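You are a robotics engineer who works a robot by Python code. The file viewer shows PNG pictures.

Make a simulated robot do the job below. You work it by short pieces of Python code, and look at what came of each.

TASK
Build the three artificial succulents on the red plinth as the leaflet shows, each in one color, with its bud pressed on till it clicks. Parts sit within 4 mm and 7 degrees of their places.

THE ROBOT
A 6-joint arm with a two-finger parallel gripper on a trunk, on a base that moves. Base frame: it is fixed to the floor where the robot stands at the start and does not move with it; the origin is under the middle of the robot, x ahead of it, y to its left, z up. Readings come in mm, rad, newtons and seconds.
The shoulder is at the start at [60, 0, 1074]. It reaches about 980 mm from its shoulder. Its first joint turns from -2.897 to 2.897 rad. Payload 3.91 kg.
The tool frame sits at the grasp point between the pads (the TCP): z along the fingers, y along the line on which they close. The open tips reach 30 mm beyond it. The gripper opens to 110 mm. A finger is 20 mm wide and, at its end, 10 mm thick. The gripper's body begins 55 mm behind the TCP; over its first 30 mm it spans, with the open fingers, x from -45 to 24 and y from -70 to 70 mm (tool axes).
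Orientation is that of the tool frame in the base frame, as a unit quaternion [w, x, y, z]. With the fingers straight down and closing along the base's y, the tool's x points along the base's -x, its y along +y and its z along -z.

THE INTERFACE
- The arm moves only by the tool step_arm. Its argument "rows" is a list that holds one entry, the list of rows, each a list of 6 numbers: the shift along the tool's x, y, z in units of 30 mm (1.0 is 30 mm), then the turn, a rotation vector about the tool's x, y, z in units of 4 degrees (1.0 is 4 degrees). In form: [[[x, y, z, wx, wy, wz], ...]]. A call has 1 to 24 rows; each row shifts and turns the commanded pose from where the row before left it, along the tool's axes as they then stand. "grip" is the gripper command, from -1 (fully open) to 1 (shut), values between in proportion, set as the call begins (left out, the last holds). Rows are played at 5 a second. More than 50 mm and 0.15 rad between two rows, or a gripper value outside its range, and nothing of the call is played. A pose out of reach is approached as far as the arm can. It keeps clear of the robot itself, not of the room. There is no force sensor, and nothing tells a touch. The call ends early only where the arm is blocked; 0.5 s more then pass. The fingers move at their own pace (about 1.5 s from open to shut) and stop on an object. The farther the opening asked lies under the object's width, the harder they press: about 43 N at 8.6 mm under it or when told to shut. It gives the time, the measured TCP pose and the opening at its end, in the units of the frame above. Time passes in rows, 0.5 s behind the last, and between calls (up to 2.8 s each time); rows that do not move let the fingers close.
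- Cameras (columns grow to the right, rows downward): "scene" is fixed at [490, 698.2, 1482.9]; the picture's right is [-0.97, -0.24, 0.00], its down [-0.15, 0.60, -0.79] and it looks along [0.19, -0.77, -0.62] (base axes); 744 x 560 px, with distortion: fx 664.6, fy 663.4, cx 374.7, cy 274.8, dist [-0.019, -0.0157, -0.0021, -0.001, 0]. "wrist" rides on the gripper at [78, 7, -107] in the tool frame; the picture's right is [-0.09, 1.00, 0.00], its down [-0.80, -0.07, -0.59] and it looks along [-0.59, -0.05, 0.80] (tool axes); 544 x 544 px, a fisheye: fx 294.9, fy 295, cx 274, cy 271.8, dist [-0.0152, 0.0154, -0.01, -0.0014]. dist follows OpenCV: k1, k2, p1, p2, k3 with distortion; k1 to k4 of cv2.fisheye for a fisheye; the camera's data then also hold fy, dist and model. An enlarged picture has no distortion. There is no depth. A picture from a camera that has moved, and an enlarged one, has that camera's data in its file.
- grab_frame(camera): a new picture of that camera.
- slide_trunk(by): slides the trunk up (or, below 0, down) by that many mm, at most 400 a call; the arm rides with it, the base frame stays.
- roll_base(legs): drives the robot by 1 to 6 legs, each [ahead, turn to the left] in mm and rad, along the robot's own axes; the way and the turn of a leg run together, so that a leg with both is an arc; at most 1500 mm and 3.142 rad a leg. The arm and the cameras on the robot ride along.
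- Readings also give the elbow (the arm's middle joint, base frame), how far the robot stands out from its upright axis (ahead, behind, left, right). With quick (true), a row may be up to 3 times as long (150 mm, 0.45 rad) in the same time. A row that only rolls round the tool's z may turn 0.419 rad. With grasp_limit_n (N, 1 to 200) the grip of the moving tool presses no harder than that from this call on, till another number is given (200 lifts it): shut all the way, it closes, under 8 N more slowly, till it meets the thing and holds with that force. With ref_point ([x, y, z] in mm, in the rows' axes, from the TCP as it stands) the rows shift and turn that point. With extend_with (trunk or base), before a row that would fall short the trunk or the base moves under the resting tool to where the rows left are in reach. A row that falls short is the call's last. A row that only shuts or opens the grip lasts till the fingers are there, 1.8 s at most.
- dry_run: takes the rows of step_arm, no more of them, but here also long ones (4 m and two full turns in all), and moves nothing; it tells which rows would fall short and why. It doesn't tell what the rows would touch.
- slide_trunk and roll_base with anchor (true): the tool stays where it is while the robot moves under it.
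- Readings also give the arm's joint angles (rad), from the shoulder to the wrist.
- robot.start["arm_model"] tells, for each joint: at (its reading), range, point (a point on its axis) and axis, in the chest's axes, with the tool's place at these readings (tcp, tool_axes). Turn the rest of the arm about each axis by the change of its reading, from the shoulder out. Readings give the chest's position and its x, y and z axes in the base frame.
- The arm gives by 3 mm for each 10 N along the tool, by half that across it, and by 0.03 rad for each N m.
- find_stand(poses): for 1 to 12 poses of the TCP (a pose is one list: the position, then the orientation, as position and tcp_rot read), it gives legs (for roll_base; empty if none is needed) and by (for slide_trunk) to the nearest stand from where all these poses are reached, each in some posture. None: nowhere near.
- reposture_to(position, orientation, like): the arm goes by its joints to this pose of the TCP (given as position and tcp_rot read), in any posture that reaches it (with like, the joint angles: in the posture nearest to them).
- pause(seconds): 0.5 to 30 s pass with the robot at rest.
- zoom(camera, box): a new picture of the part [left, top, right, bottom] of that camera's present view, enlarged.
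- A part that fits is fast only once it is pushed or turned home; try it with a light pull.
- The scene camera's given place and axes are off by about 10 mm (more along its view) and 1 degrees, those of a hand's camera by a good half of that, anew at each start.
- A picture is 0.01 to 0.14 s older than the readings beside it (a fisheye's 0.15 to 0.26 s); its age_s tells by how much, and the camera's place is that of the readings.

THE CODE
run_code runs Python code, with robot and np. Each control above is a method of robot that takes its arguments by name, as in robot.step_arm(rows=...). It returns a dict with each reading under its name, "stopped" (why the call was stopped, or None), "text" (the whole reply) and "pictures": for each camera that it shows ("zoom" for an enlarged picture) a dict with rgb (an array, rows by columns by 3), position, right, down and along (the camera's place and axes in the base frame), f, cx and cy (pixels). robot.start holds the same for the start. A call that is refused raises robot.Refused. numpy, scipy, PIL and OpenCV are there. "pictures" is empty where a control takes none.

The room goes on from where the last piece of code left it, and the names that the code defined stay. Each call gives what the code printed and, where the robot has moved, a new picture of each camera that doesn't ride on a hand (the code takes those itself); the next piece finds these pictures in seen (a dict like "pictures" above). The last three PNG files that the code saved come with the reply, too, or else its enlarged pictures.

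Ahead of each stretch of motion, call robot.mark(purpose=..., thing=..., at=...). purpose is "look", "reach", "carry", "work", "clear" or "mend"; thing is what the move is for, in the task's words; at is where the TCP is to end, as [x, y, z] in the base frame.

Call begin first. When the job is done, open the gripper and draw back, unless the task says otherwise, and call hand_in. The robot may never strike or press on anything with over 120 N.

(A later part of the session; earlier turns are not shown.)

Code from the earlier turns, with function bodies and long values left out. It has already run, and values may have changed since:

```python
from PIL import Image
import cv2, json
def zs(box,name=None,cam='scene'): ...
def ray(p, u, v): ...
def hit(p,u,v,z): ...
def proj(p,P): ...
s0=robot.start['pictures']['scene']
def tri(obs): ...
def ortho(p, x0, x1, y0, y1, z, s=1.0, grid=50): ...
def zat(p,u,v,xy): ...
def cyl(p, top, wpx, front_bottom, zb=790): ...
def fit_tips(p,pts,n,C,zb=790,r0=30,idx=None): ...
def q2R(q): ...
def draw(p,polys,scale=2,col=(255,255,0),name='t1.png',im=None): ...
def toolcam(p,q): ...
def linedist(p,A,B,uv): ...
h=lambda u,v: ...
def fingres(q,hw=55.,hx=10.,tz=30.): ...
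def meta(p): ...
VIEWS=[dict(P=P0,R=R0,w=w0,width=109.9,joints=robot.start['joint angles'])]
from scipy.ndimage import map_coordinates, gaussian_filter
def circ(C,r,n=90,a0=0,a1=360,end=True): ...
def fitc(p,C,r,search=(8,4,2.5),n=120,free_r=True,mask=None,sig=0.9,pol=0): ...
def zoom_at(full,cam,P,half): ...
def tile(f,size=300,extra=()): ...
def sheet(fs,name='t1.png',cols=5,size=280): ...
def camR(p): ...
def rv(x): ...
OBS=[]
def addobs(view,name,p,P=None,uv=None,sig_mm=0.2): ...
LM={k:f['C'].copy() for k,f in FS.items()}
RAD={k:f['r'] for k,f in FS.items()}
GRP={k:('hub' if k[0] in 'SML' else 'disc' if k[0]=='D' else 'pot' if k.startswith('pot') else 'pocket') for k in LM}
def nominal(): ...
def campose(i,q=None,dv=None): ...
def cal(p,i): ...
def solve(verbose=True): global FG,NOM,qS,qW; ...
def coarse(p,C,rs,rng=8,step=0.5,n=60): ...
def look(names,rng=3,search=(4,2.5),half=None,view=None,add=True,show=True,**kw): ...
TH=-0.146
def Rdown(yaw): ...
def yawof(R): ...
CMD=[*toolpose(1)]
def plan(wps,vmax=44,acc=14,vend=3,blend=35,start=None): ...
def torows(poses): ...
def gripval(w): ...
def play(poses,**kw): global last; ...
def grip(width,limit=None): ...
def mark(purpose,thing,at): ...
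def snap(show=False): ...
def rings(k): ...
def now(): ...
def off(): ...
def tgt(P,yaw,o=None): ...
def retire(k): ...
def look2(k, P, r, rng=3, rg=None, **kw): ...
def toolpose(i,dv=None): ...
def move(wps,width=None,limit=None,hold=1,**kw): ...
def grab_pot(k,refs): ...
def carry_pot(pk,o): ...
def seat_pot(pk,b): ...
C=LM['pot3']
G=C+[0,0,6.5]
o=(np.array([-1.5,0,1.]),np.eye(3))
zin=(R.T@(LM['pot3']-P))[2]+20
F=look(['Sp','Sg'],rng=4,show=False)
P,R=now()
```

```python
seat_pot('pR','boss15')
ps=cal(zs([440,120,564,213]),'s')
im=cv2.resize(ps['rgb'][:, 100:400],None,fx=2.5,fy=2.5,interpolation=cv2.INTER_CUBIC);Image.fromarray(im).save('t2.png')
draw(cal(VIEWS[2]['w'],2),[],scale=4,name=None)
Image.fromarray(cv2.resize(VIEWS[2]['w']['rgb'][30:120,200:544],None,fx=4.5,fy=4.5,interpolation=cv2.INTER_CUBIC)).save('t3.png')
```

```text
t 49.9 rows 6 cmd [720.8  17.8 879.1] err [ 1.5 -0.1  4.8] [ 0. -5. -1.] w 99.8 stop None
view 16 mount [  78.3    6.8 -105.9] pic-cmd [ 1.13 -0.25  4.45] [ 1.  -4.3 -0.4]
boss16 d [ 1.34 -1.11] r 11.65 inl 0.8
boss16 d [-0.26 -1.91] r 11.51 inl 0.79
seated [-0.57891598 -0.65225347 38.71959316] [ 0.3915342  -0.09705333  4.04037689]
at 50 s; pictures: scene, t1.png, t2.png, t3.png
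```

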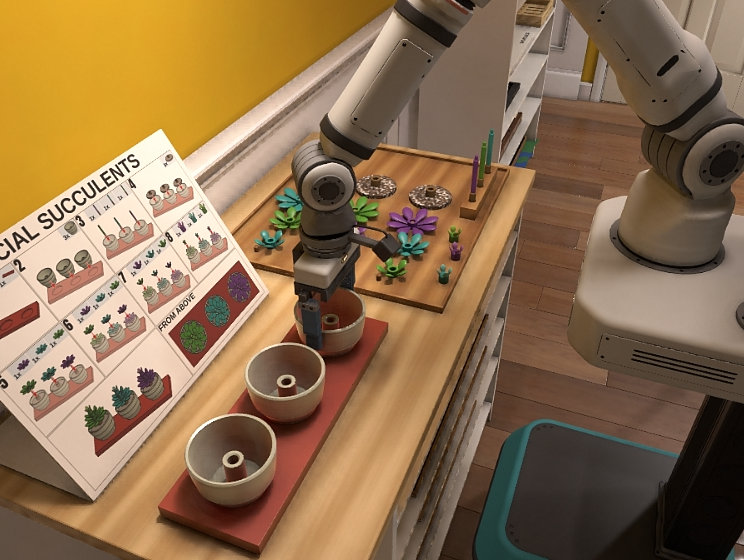

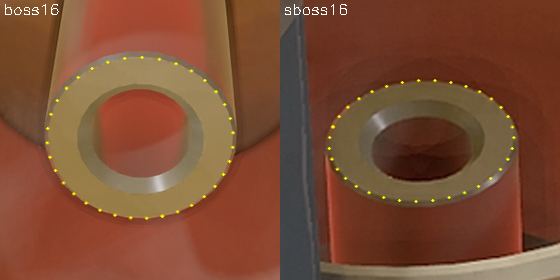

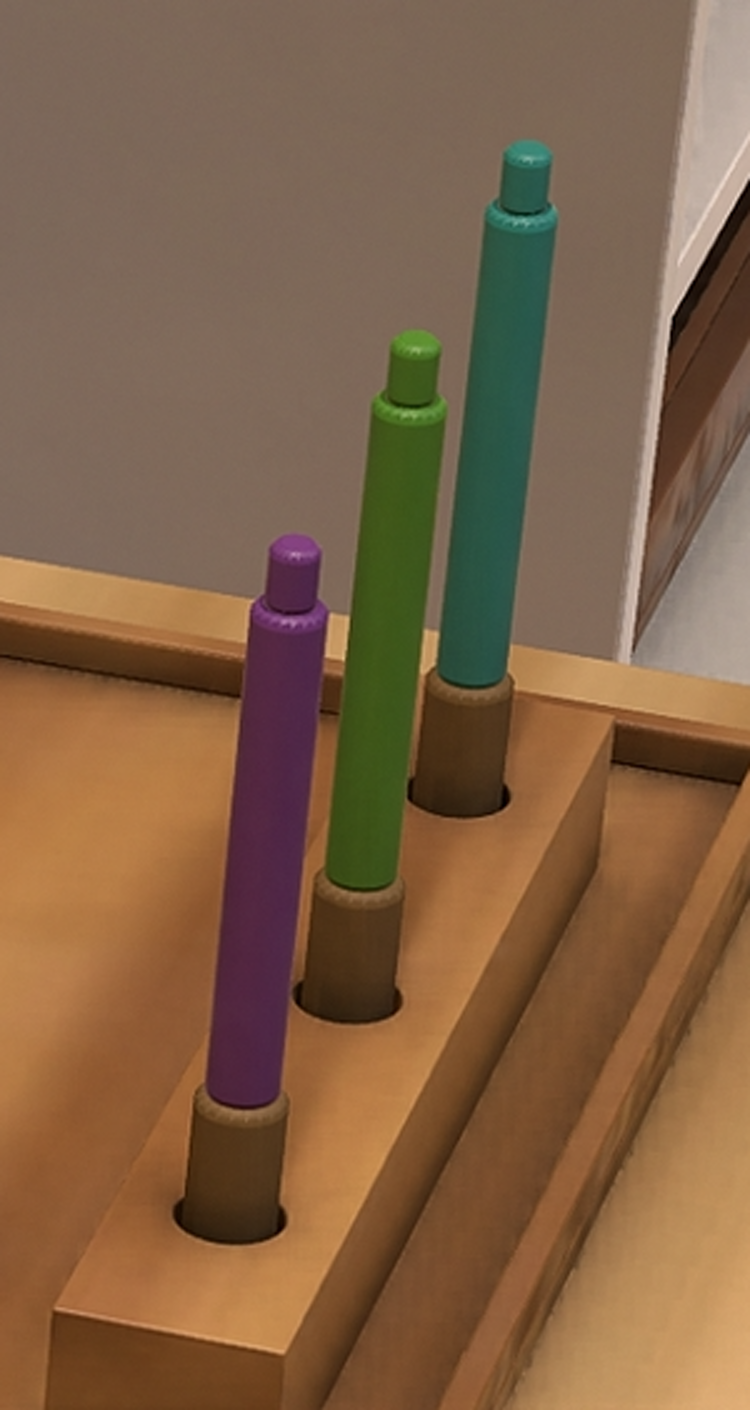

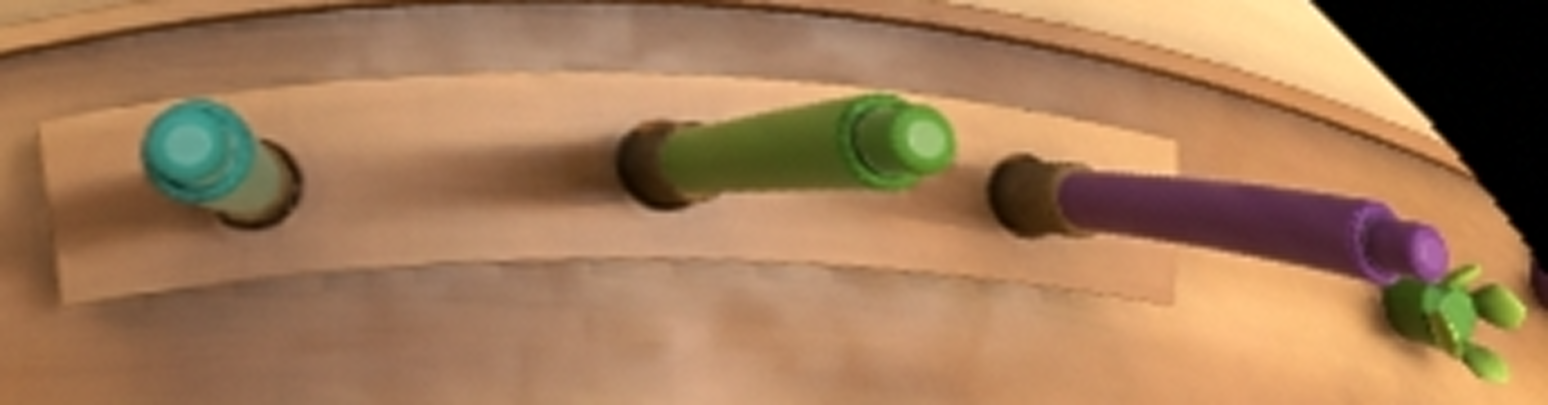

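```python
p2=cal(VIEWS[2]['w'],2);ps=cal(ps,'s')
A=lambda x,y:((x+.5)/4.5-.5+200,(y+.5)/4.5-.5+30);Bq=lambda x,y:((x+.5)/2.5-.5+100,(y+.5)/2.5-.5)
for k,(a,b_,c_,d_,sh,br) in dict(t=((183,144),(528,148),(256,184),(459,795),(521,213),(470,672)),g=((924,139),(415,338),(664,164),(348,999),(409,402),(360,878)),p=((1428,251),(295,543),(1027,195),(230,1218),(289,612),(243,1093))).items():
    T,r1=tri([(p2,*A(*a)),(ps,*Bq(*b_))]);H,r2=tri([(p2,*A(*c_)),(ps,*Bq(*d_))])
    print(k,T,r1,H,r2,'shoulder',zat(ps,*Bq(*sh),T).round(1),'brown top',zat(ps,*Bq(*br),H).round(1))
    LM['top'+k]=T.astype(float);LM['hole'+k]=H.astype(float);RAD['top'+k]=2.0;RAD['hole'+k]=7
dep=(LM['topp']-ps['position'])@ps['along'];print([w/2.5*dep/ps['f'] for w in (52,77,)],97/2.5*((LM['holep']-ps['position'])@ps['along'])/ps['f'])
```

```text
t [ 550.1 -523.1  922. ] [0.3 0.3] [ 550.  -522.5  828.1] [0.1 0.1] shoulder 912.9 brown top 846.6
g [ 558.9 -464.   922. ] [0.2 0.2] [ 558.6 -463.7  827.9] [0.2 0.2] shoulder 913.2 brown top 845.8
p [ 567.4 -405.1  921.8] [0.4 0.4] [ 567.4 -404.4  827.9] [0.2 0.2] shoulder 912.6 brown top 846.0
[np.float64(6.287546899125321), np.float64(9.310405985243262)] 12.276515311971735
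at 50 s; pictures: none, as the robot has not moved
```

```python
P,R=now();mark('clear','pot',P+[0,0,60])
grip(110)
S=LM['topg'];G=S+[0,0,-20]
o=(np.array([-1.5,0,1.5]),np.eye(3))
ps_=plan([(CMD[0]+[0,0,110],TH,55),tgt(S+[0,0,75],TH,o)+(30,),tgt(S+[0,0,42],TH,o)])
print([p[0].round() for p in ps_[:5]])
play(ps_[:4])
mark('reach','green stem',G)
play(ps_[4:]+[ps_[-1]],grip=gripval(30))
snap(True)
F=look(['D1','Lp'],rng=3,show=False);solve()
i=len(VIEWS)-1
p=cal(zoom_at(cal(VIEWS[i]['w'],i),'wrist',LM['topg']-[0,0,5],15),i)
draw(p,[circ(LM['topg'],2),circ(LM['topg']-[0,0,9],4.7)],name='t1.png');
```

```text
t 50.5 rows 1 cmd [720.8  17.8 879.1] err [-0.1  0.6  2.4] [-3.  6. -1.] w 109.5 stop None
[array([721.,  18., 893.]), array([721.,  18., 920.]), array([720.,  14., 960.]), array([710., -15., 987.]), array([697., -55., 990.])]
t 51.8 rows 4 cmd [709.9 -15.  987.1] err [ 1.6 -3.2  4.3] [-0. -2.  2.] w 109.5 stop None
t 55.2 rows 15 cmd [ 560.4 -464.   962.5] err [-1.4 -1.4  3.1] [0. 4. 2.] w 45.8 stop None
view 17 mount [  77.4    9.2 -106.4] pic-cmd [-1.09 -0.38  3.  ] [2.  4.2 1.1]
Lp d [0.04 0.41] r 9.47 inl 0.92
qW [-1.61  2.77 -0.91] [  1.1 -13.2   6.3] qS [ 8.  -2.5 -8.8] [-15.2  -7.   -9.3] fing [55.4   9.55 30.  ] cost 22.5 rms mm 0.09
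z {'boss': 856.6, 'boss11': 880.3, 'boss12': 858.8, 'boss15': 877.9, 'boss16': 858.2, 'boss5': 882.5, 'boss6': 858.4, 'disc': 827.8, 'hub': 817.9, 'pocket': 819.5, 'pot': 870.2, 'rim5': 902.4}
worst [(0, 'pM', 0.32), ('s', 'boss11', 0.24), ('s', 'Mp', 0.23), (1, 'Mp', 0.21), ('s', 'pR', 0.2)]
 dv 14 [ 0.02  0.48 -0.5 ] [-0.7 -0.4  0.5]
 dv 15 [-0.4 -0.3  0. ] [-0.9  0.3  0.3]
 dv 16 [-0.76  0.15 -0.43] [0.  0.1 0. ]
 dv 17 [ 0.03 -0.2  -0.07] [-0.3  0.  -0.2]
at 56 s; pictures: scene, w.png, t1.png
```

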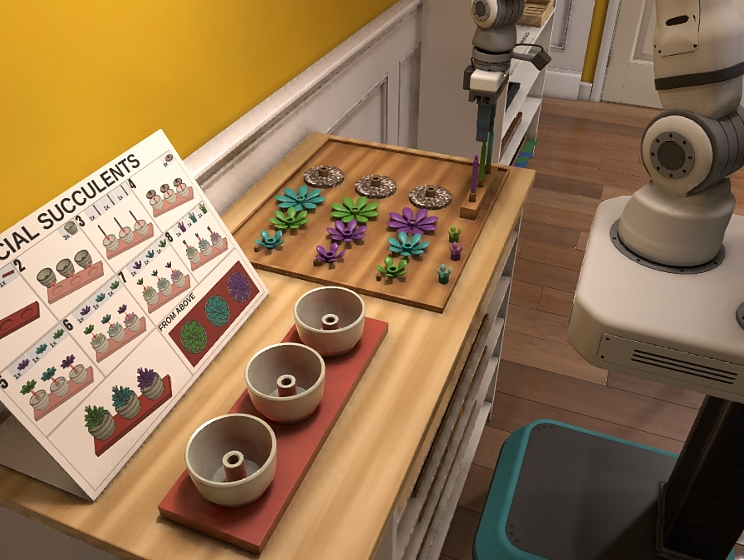

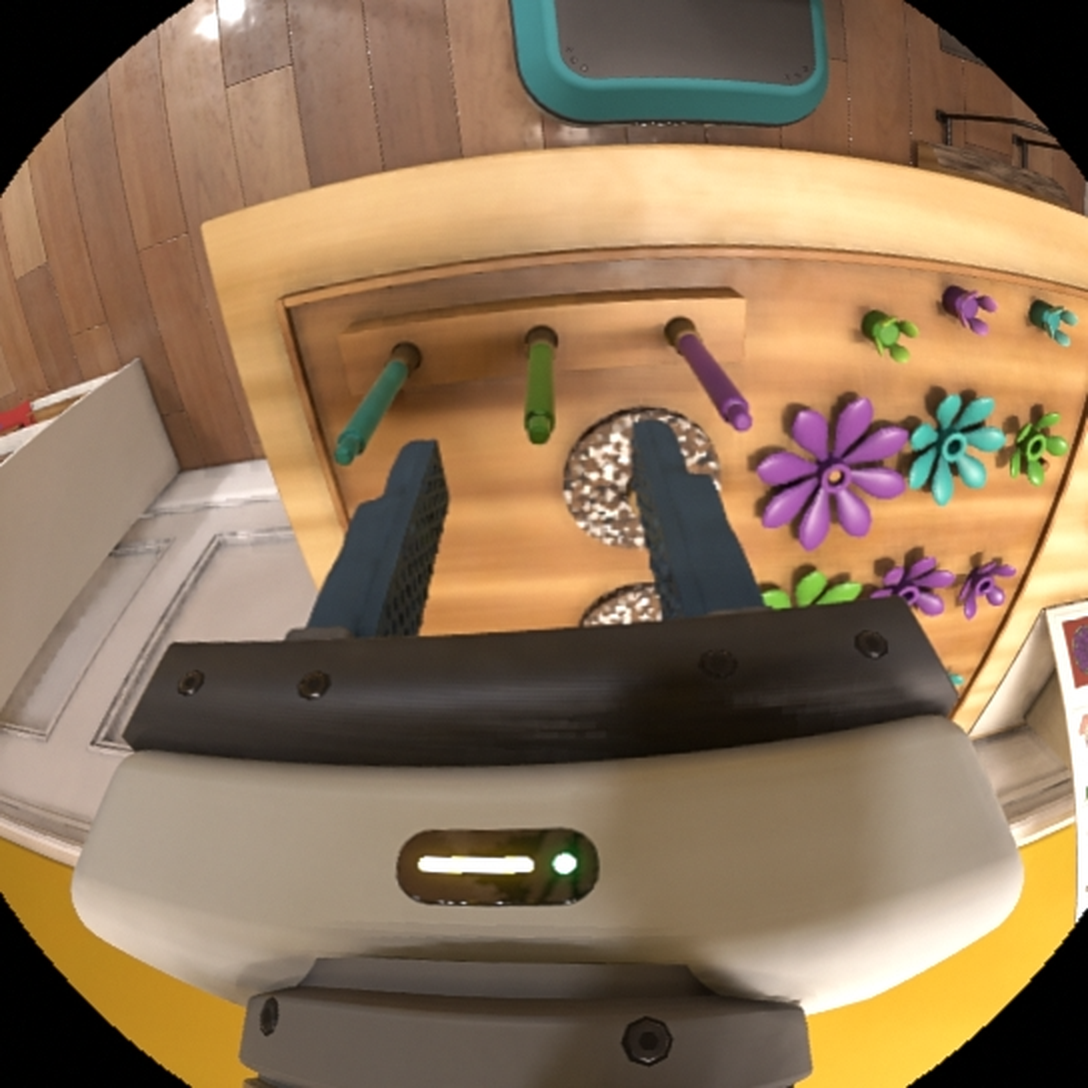

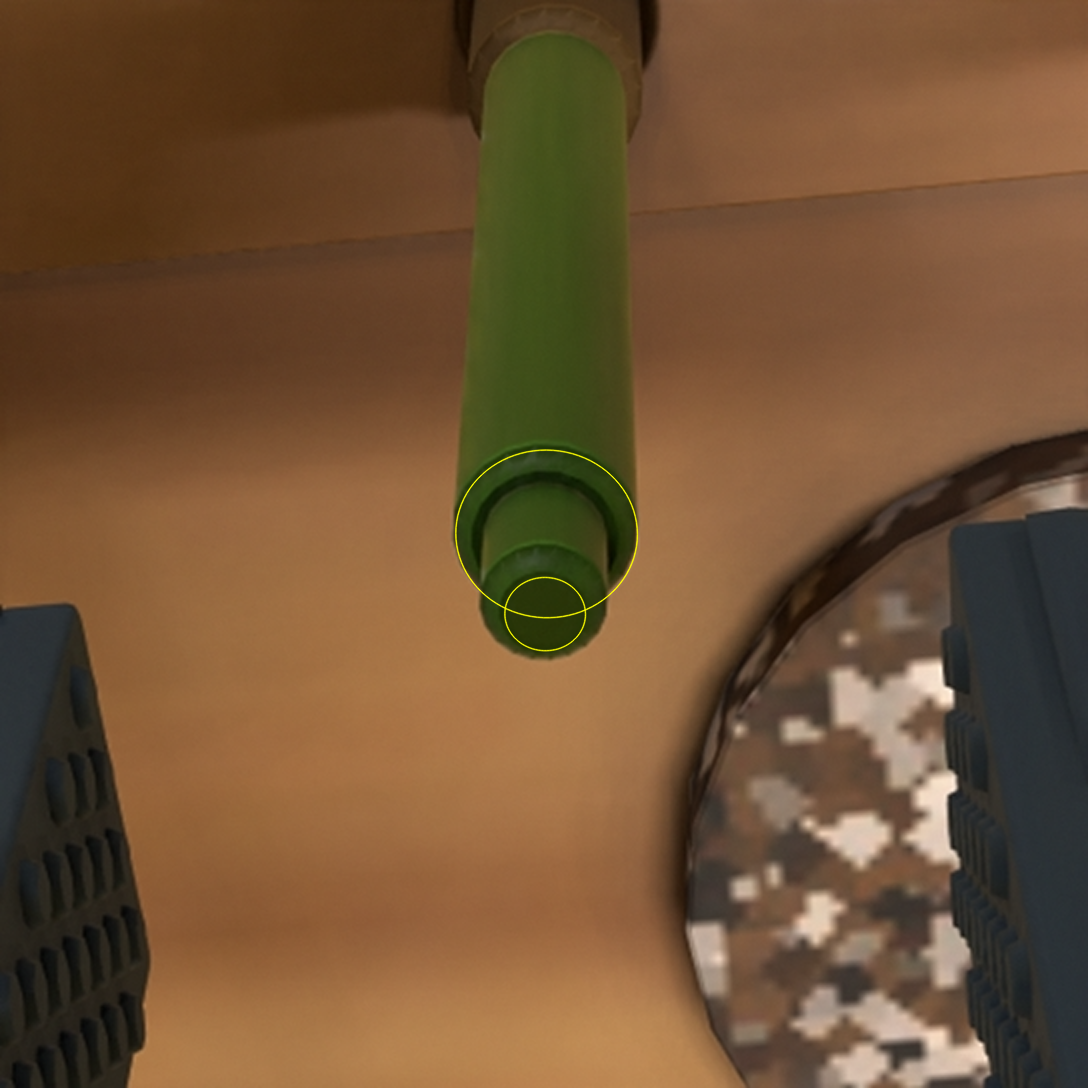

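```python
GRP['bR']='boss';LM['bR']=LM['pR']+[0,0,38]
for k in ('bL','bM','bR'):
    RAD[k]=7.7;LM[k][2]=857.5
OBS[:]=[o for o in OBS if not(o[1] in('bL','bM') and o[0]=='s')]
_r=rings
def rings(k):
    if k in('bL','bM','bR'): return [(7.7,0),(11.5,0),(6.4,-1.3)]
    return _r(k)
F=look(['bL','bM','bR'],view='s',rng=2.5,search=(2,1.5));solve()
for k,p in (('bL','pL'),('bM','pM'),('bR','pR')):print(k,LM[k].round(1),(LM[k]-LM[p]).round(1))
G=LM['topg']+[0,0,-20];mark('reach','green stem',G)
move([tgt(G+[0,0,50],TH)+(5,),tgt(G,TH)],vmax=20,acc=8,hold=0)
grip(0,limit=25)
snap(True)
```

```text
bL d [0.12 0.25] r 7.81 inl 0.89
bM d [-0.08  0.29] r 7.8 inl 0.95
bR d [-0.23 -1.14] r 7.81 inl 0.97
qW [-1.61  2.78 -0.9 ] [  1.1 -13.2   6.4] qS [ 7.8 -2.5 -8.8] [-15.2  -7.1  -9.2] fing [55.4   9.55 30.  ] cost 23.7 rms mm 0.1
z {'boss': 856.9, 'boss11': 880.4, 'boss12': 858.8, 'boss15': 878.0, 'boss16': 858.2, 'boss5': 882.5, 'boss6': 858.4, 'disc': 827.8, 'hub': 817.9, 'pocket': 819.5, 'pot': 870.2, 'rim5': 902.4}
worst [(0, 'pM', 0.32), ('s', 'boss11', 0.31), ('s', 'Mp', 0.23), ('s', 'bL', 0.22), ('s', 'pR', 0.21)]
 dv 14 [ 0.02  0.47 -0.5 ] [-0.7 -0.4  0.5]
 dv 15 [-0.32 -0.32  0.03] [-0.8  0.2 -0.1]
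 dv 16 [-0.78  0.15 -0.44] [0.  0.1 0. ]
 dv 17 [ 0.02 -0.2  -0.07] [-0.3  0.  -0.2]
bL [762.9 273.4 856.9] [ 0.4 -0.8 37.4]
bM [744.3 144.8 856.9] [ 1.5 -1.1 37.4]
bR [723.5  16.3 856.9] [-0.  -1.9 37.4]
t 57.2 rows 6 cmd [ 560.  -463.4  899.1] err [-1.1 -0.1  1.4] [3. 0. 3.] w 30.0 stop None
t 58.6 rows 1 cmd [ 560.  -463.4  899.1] err [-0.8 -0.3  1.6] [3. 2. 3.] w 8.7 stop None
view 18 mount [  77.4    7.3 -107.3] pic-cmd [-0.6  -0.34  2.04] [4.3 1.5 2.4]
at 59 s; pictures: scene, t1.png, w.png
```

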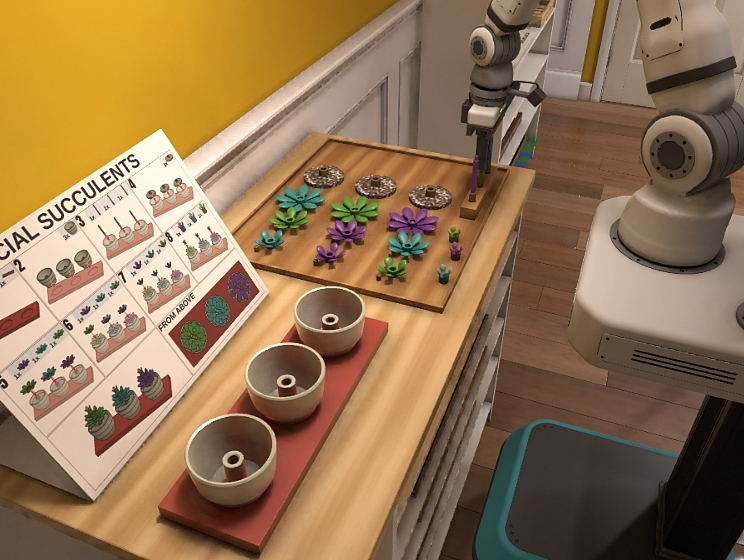

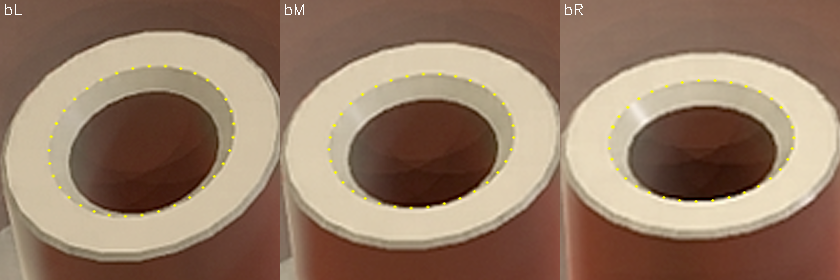

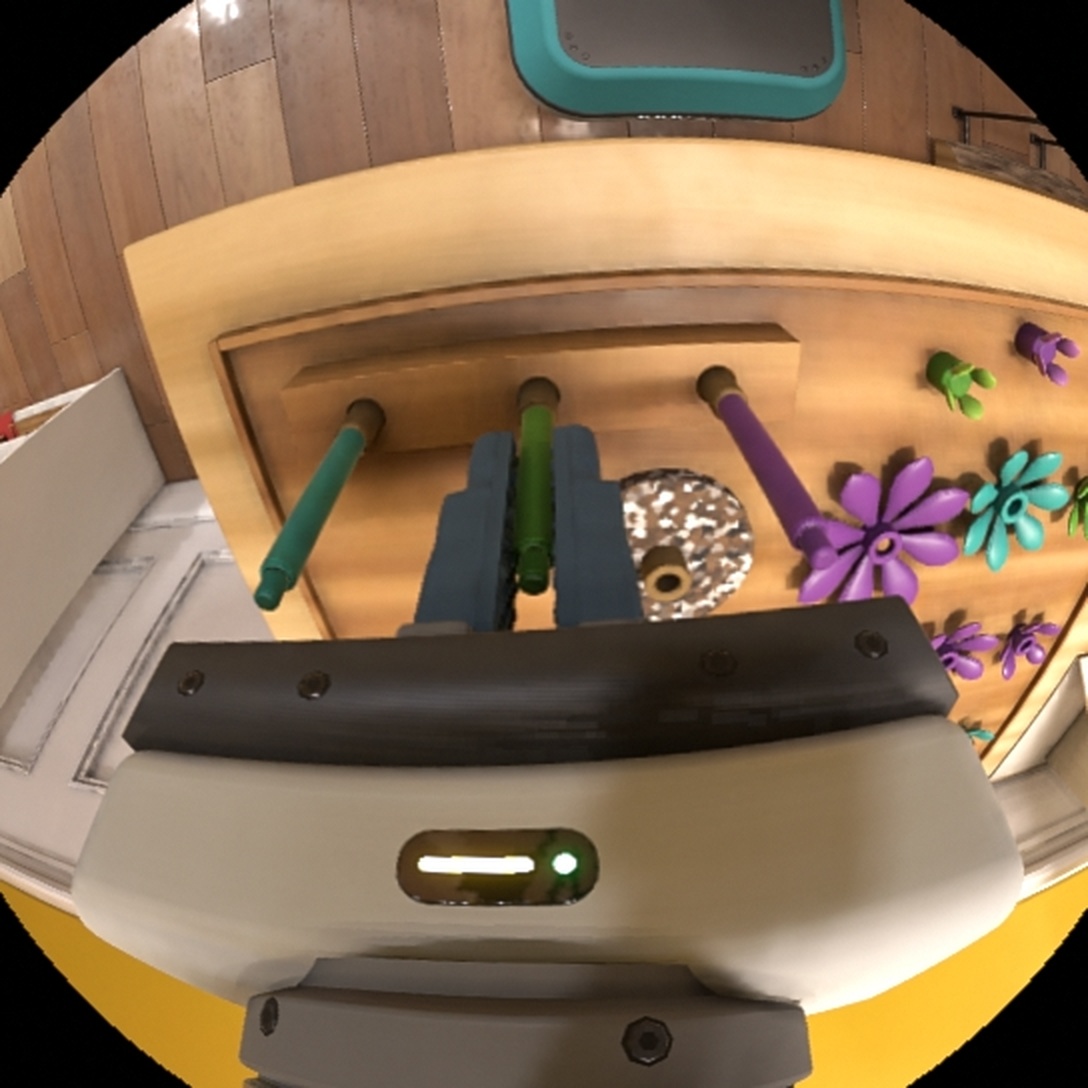

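```python
F=look(['D1','Lp','Mt'],rng=2,show=False);solve(False)
P,R=now();topin=R.T@(LM['topg']-P);print('top in hand',topin);Lb=P[2]-804
def carry_stem(name,bk,o,zc=1045):
    P,R=now();T=LM[bk]+[0,0,Lb-42];mark('carry',name,T)
    move([tgt([P[0],P[1],zc+5],TH)+(25,),tgt([T[0],T[1],zc],TH,o)+(40,),tgt(LM[bk]+[0,0,Lb+12],TH,o)])
    snap(True)
carry_stem('green stem','bL',(np.array([1,-1,4.]),np.eye(3)))
```

```text
D1 d [-0.22  0.24] r 9.92 inl 0.93
Lp d [-0.35  0.27] r 9.47 inl 0.89
Mt d [-0.31  0.17] r 9.53 inl 0.9
top in hand [  0.54914581  -0.11169273 -20.87186702]
t 63.6 rows 24 cmd [761.8 274.4 962. ] err [-0.1 -0.6  2.9] [0. 2. 2.] w 8.7 stop None
view 19 mount [  77.     7.9 -106.5] pic-cmd [ 0.26 -0.35  2.91] [0.8 2.  1.3]
at 64 s; pictures: scene, w.png
```

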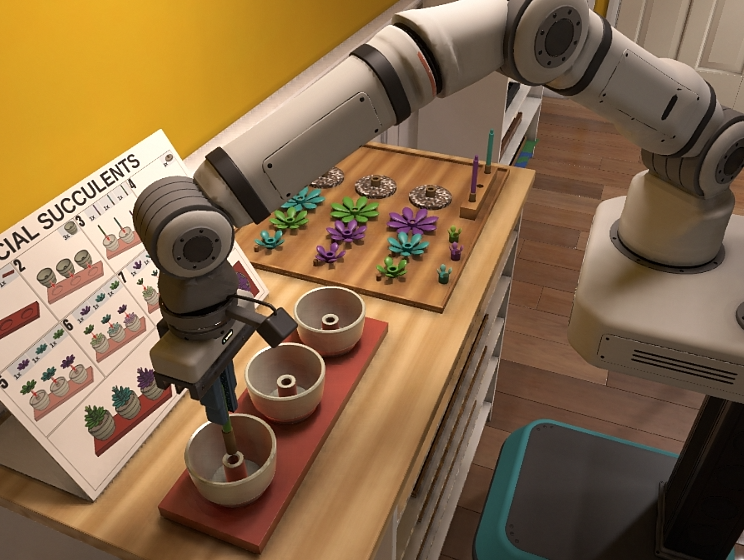

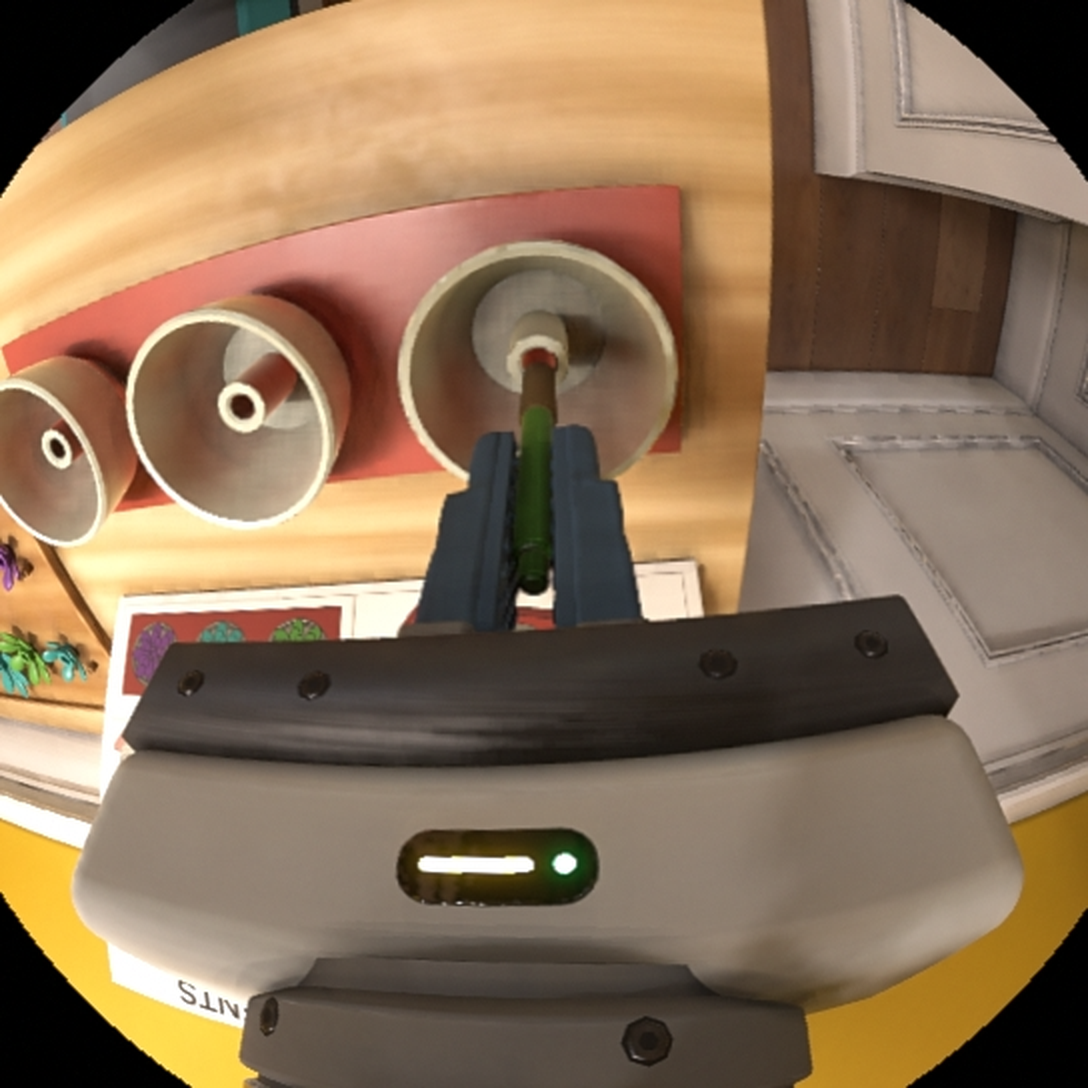

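```python
for k in ('bL','bM','bR'):RAD[k]=7.8
F=look(['bL','bM','bR'],rng=2.5,search=(2.5,1.5),show=False);solve()
def rod_plane(p,A,B,r,n=40,s=1.8):
    img=gaussian_filter((p['rgb']/255.)**0.7,(1,1,0));A=np.array(A,float);B=np.array(B,float)
    X=A+np.linspace(0,1,n)[:,None]*(B-A);nn=np.cross(B-A,A-p['position']);nn/=np.linalg.norm(nn)
    d=np.arange(-r-s-1,r+s+1,0.05);U=proj(p,(X[:,None]+d[None,:,None]*nn).reshape(-1,3)).reshape(n,len(d),2)
    pr=np.stack([map_coordinates(img[...,k],[U[...,1],U[...,0]],order=1,mode='nearest') for k in range(3)],-1)
    g=np.linalg.norm(pr[:,6:]-pr[:,:-6],axis=2);dd=d[3:-3];g=np.sqrt(g);best=(-1,)
    t=np.linspace(0,1,n)
    for a in np.arange(-s,s,.05):
        for db in np.arange(-.6,.61,.1):
            c=a+db*t
            for rr in (r-.2,r-.1,r,r+.1,r+.2):
                sc=sum(g[np.arange(n),np.clip(np.round((c+sg*rr-dd[0])/.05).astype(int),0,len(dd)-1)].mean() for sg in(1,-1))
                if sc>best[0]:best=(sc,a,a+db,rr)
    return nn,A+nn*best[1],B+nn*best[2],best[3]
def rod2(pw,ps,A,B,r,show=True,s=1.8):
    r1=rod_plane(pw,A,B,r,s=s);r2=rod_plane(ps,A,B,r,s=s);out=[]
    for j in (1,2):
        z=(A,B)[j-1][2]
        out.append(np.linalg.solve(np.array([r1[0],r2[0],[0,0,1]]),[r1[0]@r1[j],r2[0]@r2[j],z]))
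    if show:
        ims=[]
        for p,q in ((pw,r1),(ps,r2)):
            im=draw(p,[np.array([q[1],q[2]])+sg*q[3]*q[0] for sg in(1,-1)],scale=1.5,name=None);ims.append(im[:816])
        Image.fromarray(np.hstack(ims)).save('t2.png')
    return out[0],out[1],r1[3],r2[3]
def see_stem():
    i=len(VIEWS)-1;P,R=now();A=P+R@[topin[0],0,Lb-5];B=P+R@[topin[0],0,Lb-38]
    pw=cal(zoom_at(cal(VIEWS[i]['w'],i),'wrist',A+[0,0,5],25),i);ps=cal(zoom_at(cal(s0,'s'),'scene',A+[0,0,5],25),'s')
    a,b,r1,r2=rod2(pw,ps,A,B,6.1);print('rod',a.round(2),b.round(2),r1,r2,'in hand',(R.T@(a-P)).round(2),(R.T@(b-P)).round(2));return a,b,pw,ps
a,b,pw,ps=see_stem();print(a-LM['bL'],b-LM['bL']);sheet(F)
```

```text
bL d [-0.9   0.07] r 7.82 inl 0.65
bM d [-0.81  0.12] r 7.81 inl 0.86
bR d [-0.77  0.2 ] r 7.79 inl 0.99
qW [-1.6   2.76 -0.9 ] [  1.1 -13.3   6.3] qS [ 7.5 -2.6 -8.9] [-15.2  -7.1  -9. ] fing [55.4   9.55 30.  ] cost 24.3 rms mm 0.1
z {'boss': 856.9, 'boss11': 880.4, 'boss12': 858.8, 'boss15': 878.0, 'boss16': 858.2, 'boss5': 882.5, 'boss6': 858.4, 'disc': 827.8, 'hub': 817.8, 'pocket': 819.5, 'pot': 870.1, 'rim5': 902.4}
worst [(0, 'pM', 0.32), ('s', 'boss11', 0.3), ('s', 'bL', 0.27), ('s', 'Mp', 0.24), ('s', 'pR', 0.21)]
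 dv 16 [-0.86  0.16 -0.47] [0.  0.2 0. ]
 dv 17 [-0.   -0.18 -0.08] [-0.3  0.1 -0.2]
 dv 18 [ 0.15 -0.2   0.03] [-0.  -0.1 -0.4]
 dv 19 [ 0.54 -0.04  0.14] [-0.  -0.5  0.1]
rod [761.35 274.3  872.9 ] [761.4  274.27 905.9 ] 6.0 6.0 in hand [1.170e+00 3.000e-02 9.213e+01] [1.170e+00 3.000e-02 5.913e+01]
[-1.27455748  0.88099888 16.04188028] [-1.2230102   0.85434345 49.04182926]
at 64 s; pictures: t2.png, t1.png
```

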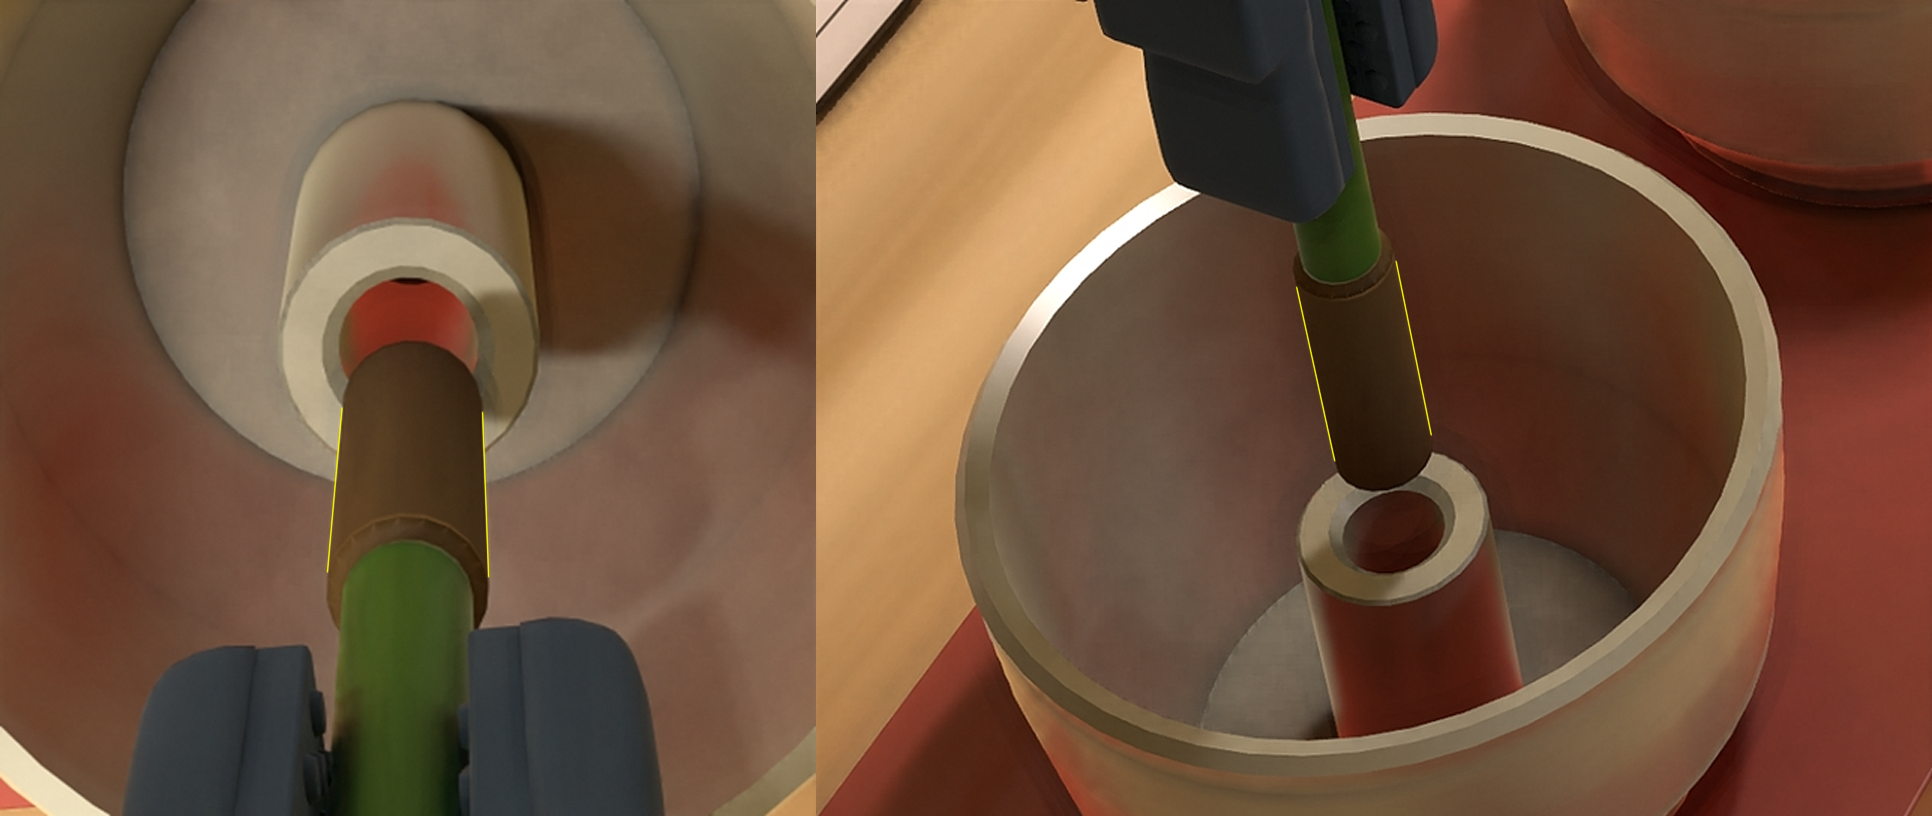

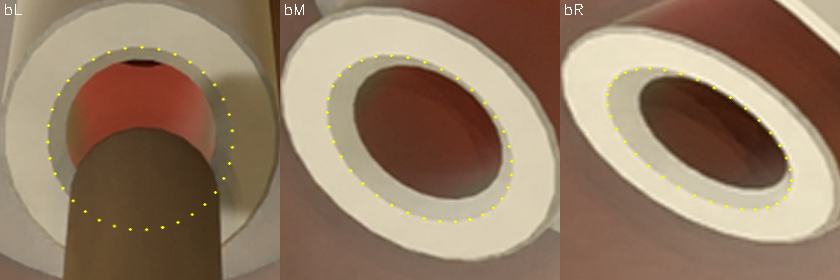

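```python
def insert_stem(name,bk,a,depth=42):
    P,R=now();d=LM[bk]-a;T=np.array([P[0]+d[0],P[1]+d[1],LM[bk][2]+Lb-depth]);mark('carry',name,T)
    o=off()
    move([tgt(T+[0,0,depth+5],TH)+(2,),tgt(T,TH)],vmax=8,acc=4,vend=2)
    snap();F=look([k for k in('bL','bM','bR') if k!=bk],rng=2.5,search=(2.5,1.5),show=False);solve(False)
    P,R=now();print('tool-target',(P-T).round(2),'off',off()[0].round(2),'was',o[0].round(2))
    i=len(VIEWS)-1
    pw=cal(zoom_at(cal(VIEWS[i]['w'],i),'wrist',LM[bk]+[0,0,25],40),i);ps=cal(zoom_at(cal(s0,'s'),'scene',LM[bk],25),'s')
    ims=[draw(p,[circ(LM[bk],7.8),circ(P+R@topin,2)],scale=1.5,name=None)[:816] for p in(pw,ps)];Image.fromarray(np.hstack(ims)).save('t2.png')
insert_stem('green stem','bL',a)
```

```text
t 65.6 rows 10 cmd [763.1 273.6 908.9] err [-0.2  0.3  2.2] [3. 3. 3.] w 8.7 stop None
view 20 mount [  77.3    7.8 -107.6] pic-cmd [0.03 0.5  2.74] [2.3 2.5 2.7]
bM d [-0.74  2.55] r 7.79 inl 0.97
bR d [-0.62  3.2 ] r 7.76 inl 0.61
tool-target [-0.51 -0.11  0.43] off [ 0.28 -0.51  3.49] was [ 0.79 -0.41  3.06]
at 66 s; pictures: scene, t2.png
```

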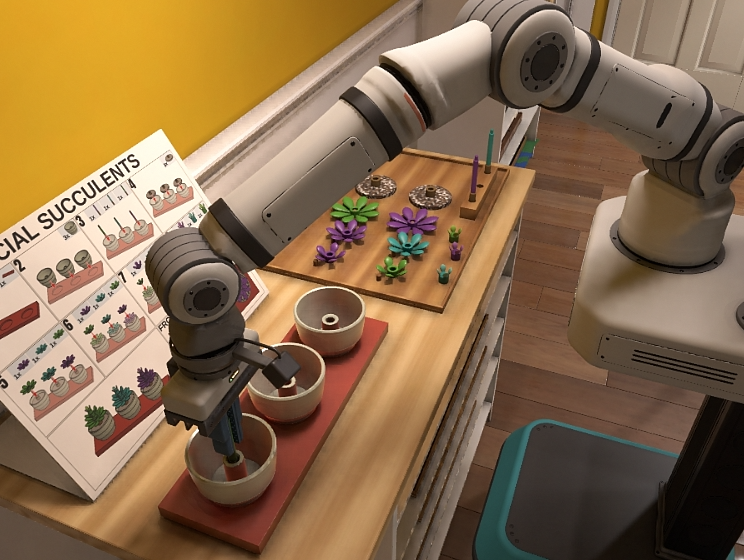

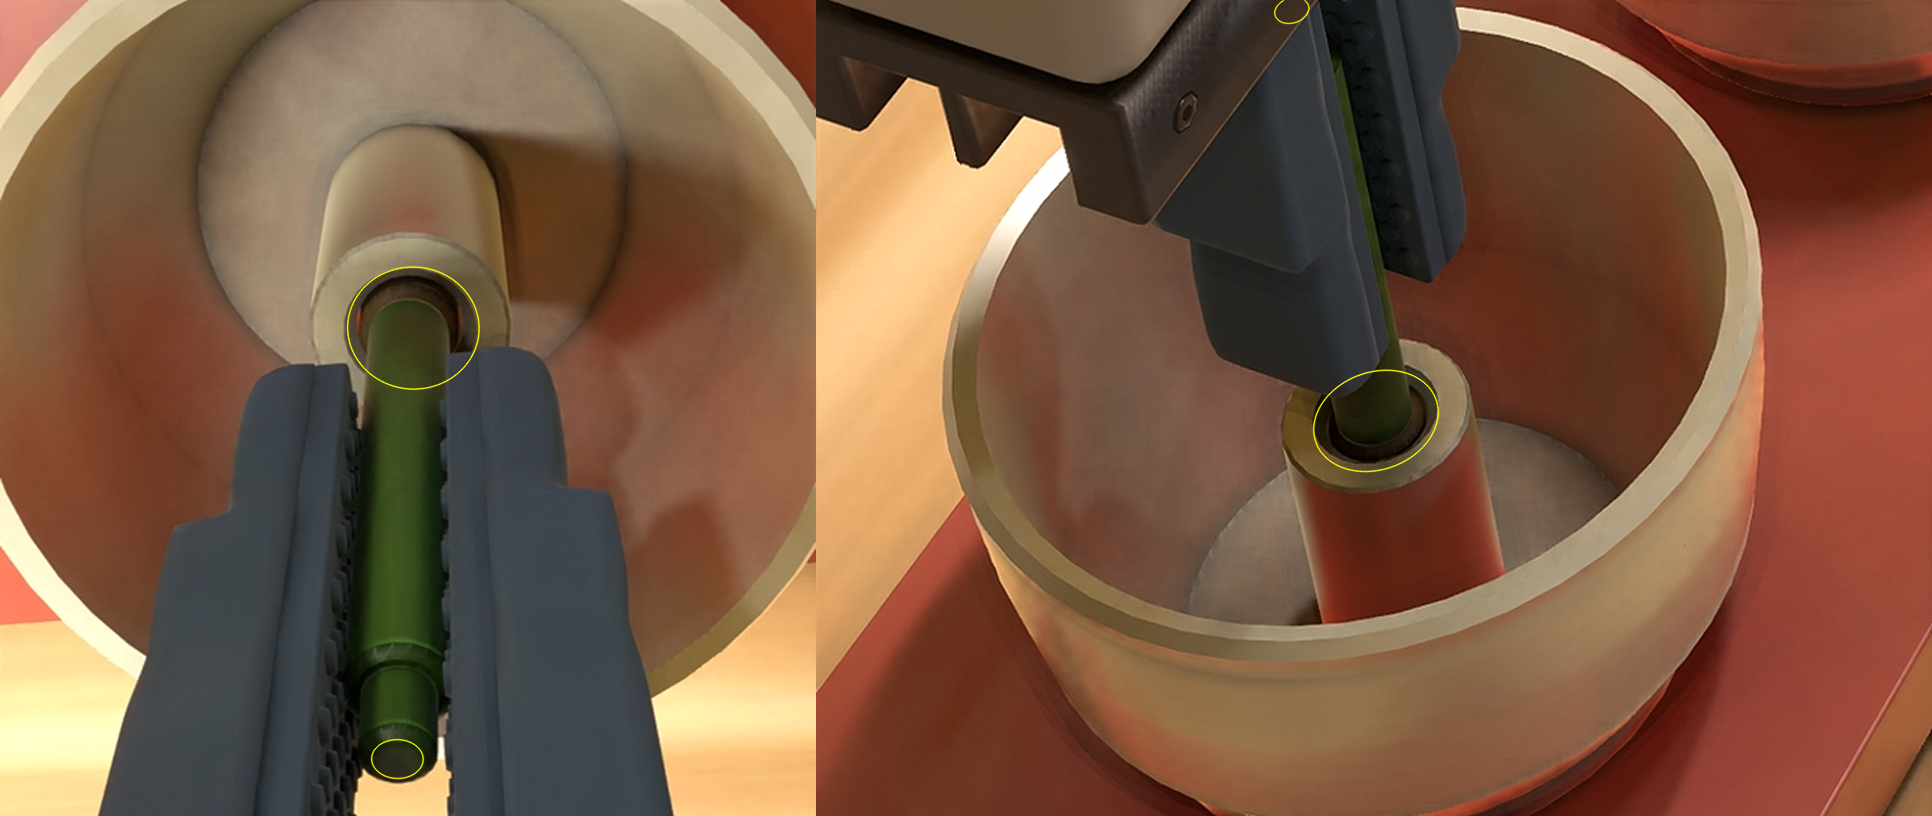

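```python
def fetch_stem(k,name,refs):
    S=LM['top'+k];G=S+[0,0,-20];o=(np.array([-1.,-0.3,2.5]),np.eye(3));mark('reach',name,G)
    move([([CMD[0][0],CMD[0][1],990],TH,20),tgt(S+[0,0,70],TH,o)+(28,),tgt(S+[0,0,42],TH,o)])
    snap();F=look(refs,rng=3,show=False);solve(False);i=len(VIEWS)-1
    p=cal(zoom_at(cal(VIEWS[i]['w'],i),'wrist',S-[0,0,5],15),i)
    C=coarse(p,S-[0,0,1.2],[(3.2,0),(2,1.2),(4.6,-8.5)],3,.15);print('stem top d',(C-S)[:2].round(2))
    draw(p,[circ(C,3.2),circ(C-[0,0,8.5],4.6)],name='t1.png',scale=1)
    if np.linalg.norm((C-S)[:2])>1.5: raise RuntimeError('stem moved?')
def grip_stem(k,name,refs):
    global topin,Lb
    G=LM['top'+k]+[0,0,-20];mark('reach',name,G)
    move([tgt(G+[0,0,50],TH)+(5,),tgt(G,TH)],vmax=20,acc=8,hold=0)
    r=grip(0,limit=25)
    if not 7<r['width']<10.5: raise RuntimeError('grip')
    snap();F=look(refs,rng=3,show=False);solve(False)
    P,R=now();topin=R.T@(LM['top'+k]-P);topin[1]=0;print('top in hand',topin);Lb=P[2]-804
P,R=now();mark('clear','green stem',P+[0,0,80]);grip(30)
fetch_stem('t','teal stem',['Lp','Mt','D1'])
Image.fromarray(zs([180,380,304,520])['rgb']).save('t2.png')
```

```text
t 66.4 rows 1 cmd [763.1 273.6 908.9] err [-0.   0.3  1.9] [1. 6. 3.] w 31.0 stop None
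t 71.2 rows 23 cmd [ 551.1 -522.8  961.5] err [-1.9 -0.8  2.6] [2. 4. 2.] w 31.0 stop None
view 21 mount [  77.5    8.9 -106.5] pic-cmd [-1.66 -0.09  2.57] [2.1 2.8 0.9]
Lp d [-0.77 -1.07] r 9.45 inl 0.93
Mt d [-0.77 -0.85] r 9.55 inl 0.89
D1 d [-0.7  -1.02] r 9.91 inl 0.84
stem top d [-0.15 -0.45]
at 71 s; pictures: scene, t1.png, t2.png
```

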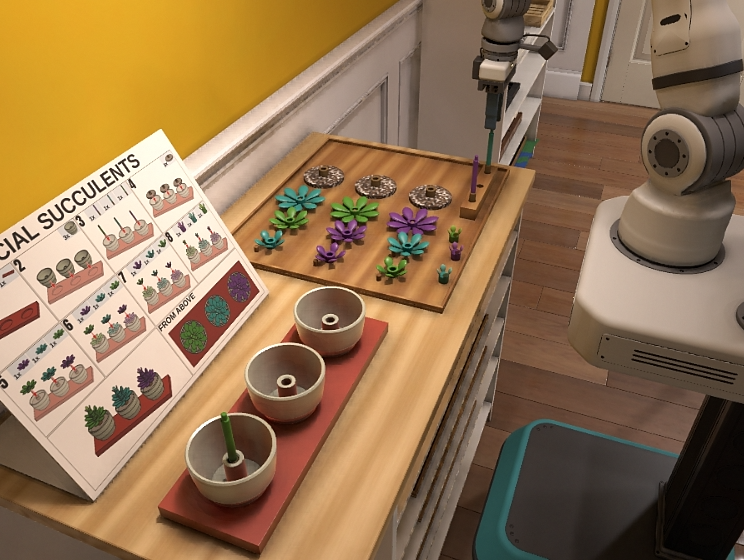

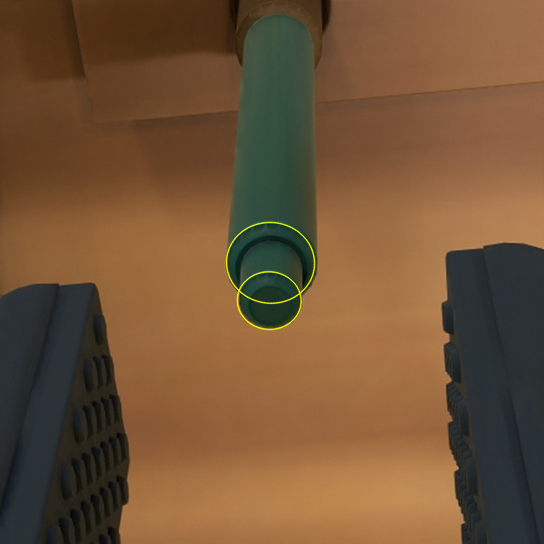

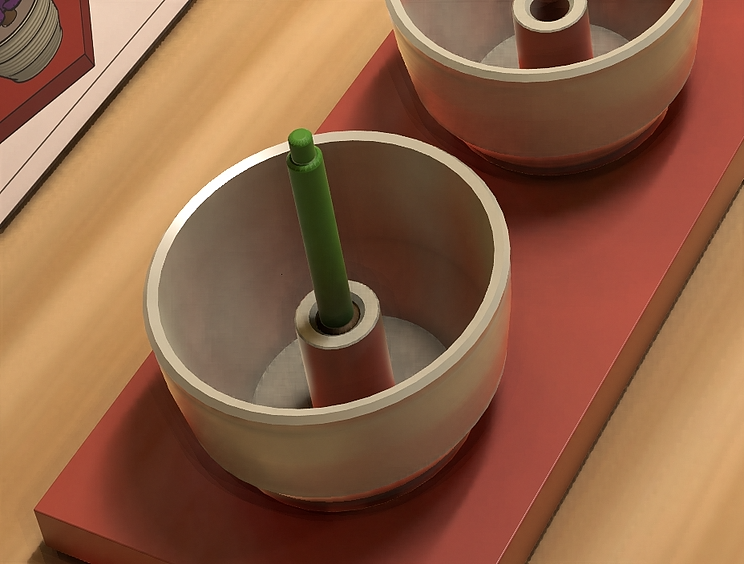

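```python
ps=cal(zoom_at(cal(s0,'s'),'scene',LM['bL']+[0,0,50],25),'s')
C=coarse(ps,LM['bL']+[0,0,74.8],[(3.2,0),(2,1.2),(4.6,-8.5)],3,.15);print('green top',C-LM['bL'])
grip_stem('t','teal stem',['D1','Lp','Mt'])
carry_stem('teal stem','bM',(np.array([0,-0.5,3.]),np.eye(3)))
F=look(['bL','bM','bR'],rng=2.5,search=(2.5,1.5),show=False);solve()
a,b,pw,ps=see_stem();print(a-LM['bM'],b-LM['bM']);sheet(F)
```

```text
green top [ 0.75 -0.9  74.8 ]
t 72.7 rows 6 cmd [ 551.4 -523.7  899.3] err [0.  0.5 2.3] [5. 6. 3.] w 31.0 stop None
t 74.1 rows 1 cmd [ 551.4 -523.7  899.3] err [0.3 0.4 2.4] [5. 6. 3.] w 8.6 stop None
view 22 mount [  79.2    8.1 -105.1] pic-cmd [-0.35  0.84  1.63] [4.5 5.4 1.3]
D1 d [0.75 0.88] r 9.99 inl 0.83
Lp d [0.89 1.48] r 9.54 inl 0.93
Mt d [0.86 2.23] r 9.85 inl 0.72
top in hand [  1.05756353   0.         -21.59013013]
t 79.0 rows 23 cmd [744.2 145.5 962. ] err [-1.  -0.1  2.7] [-2.  4. -0.] w 8.6 stop None
view 23 mount [  76.5    7.  -107.1] pic-cmd [-0.37 -0.4   3.06] [-0.5  3.  -1.9]
bL d [0.09 0.07] r 7.84 inl 0.8
bM d [-0.33  0.98] r 7.86 inl 0.72
bR d [-0.52  1.17] r 7.82 inl 0.84
qW [-1.58  2.73 -0.91] [  1.  -13.4   6.1] qS [ 7.9 -1.7 -9.5] [-16.   -6.8  -9.3] fing [55.41  9.56 30.  ] cost 30.6 rms mm 0.1
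z {'boss': 856.5, 'boss11': 879.8, 'boss12': 858.1, 'boss15': 877.6, 'boss16': 857.7, 'boss5': 881.8, 'boss6': 857.8, 'disc': 827.8, 'hub': 817.8, 'pocket': 819.1, 'pot': 870.3, 'rim5': 901.7}
worst [('s', 'boss11', 0.33), ('s', 'bM', 0.27), (0, 'pM', 0.26), ('s', 'bL', 0.23), ('s', 'Mp', 0.22)]
 dv 20 [ 0.22 -0.76  0.7 ] [-0.8 -0.   0.2]
 dv 21 [0.39 0.75 0.16] [ 0.4 -0.6 -0.2]
 dv 22 [ 0.02 -0.34 -0.59] [-1.4  0.5 -0.7]
 dv 23 [ 0.05 -0.49  0.55] [-0.2 -0.1  1.7]
rod [743.81 144.36 874.15] [743.91 144.38 907.15] 5.8999999999999995 5.8999999999999995 in hand [-0.26 -0.12 91.4 ] [-0.26 -0.12 58.4 ]
[-0.31906049 -0.8797582  17.67796073] [-0.21958273 -0.85340461 50.67780027]
at 79 s; pictures: scene, w.png, t2.png, t1.png
```

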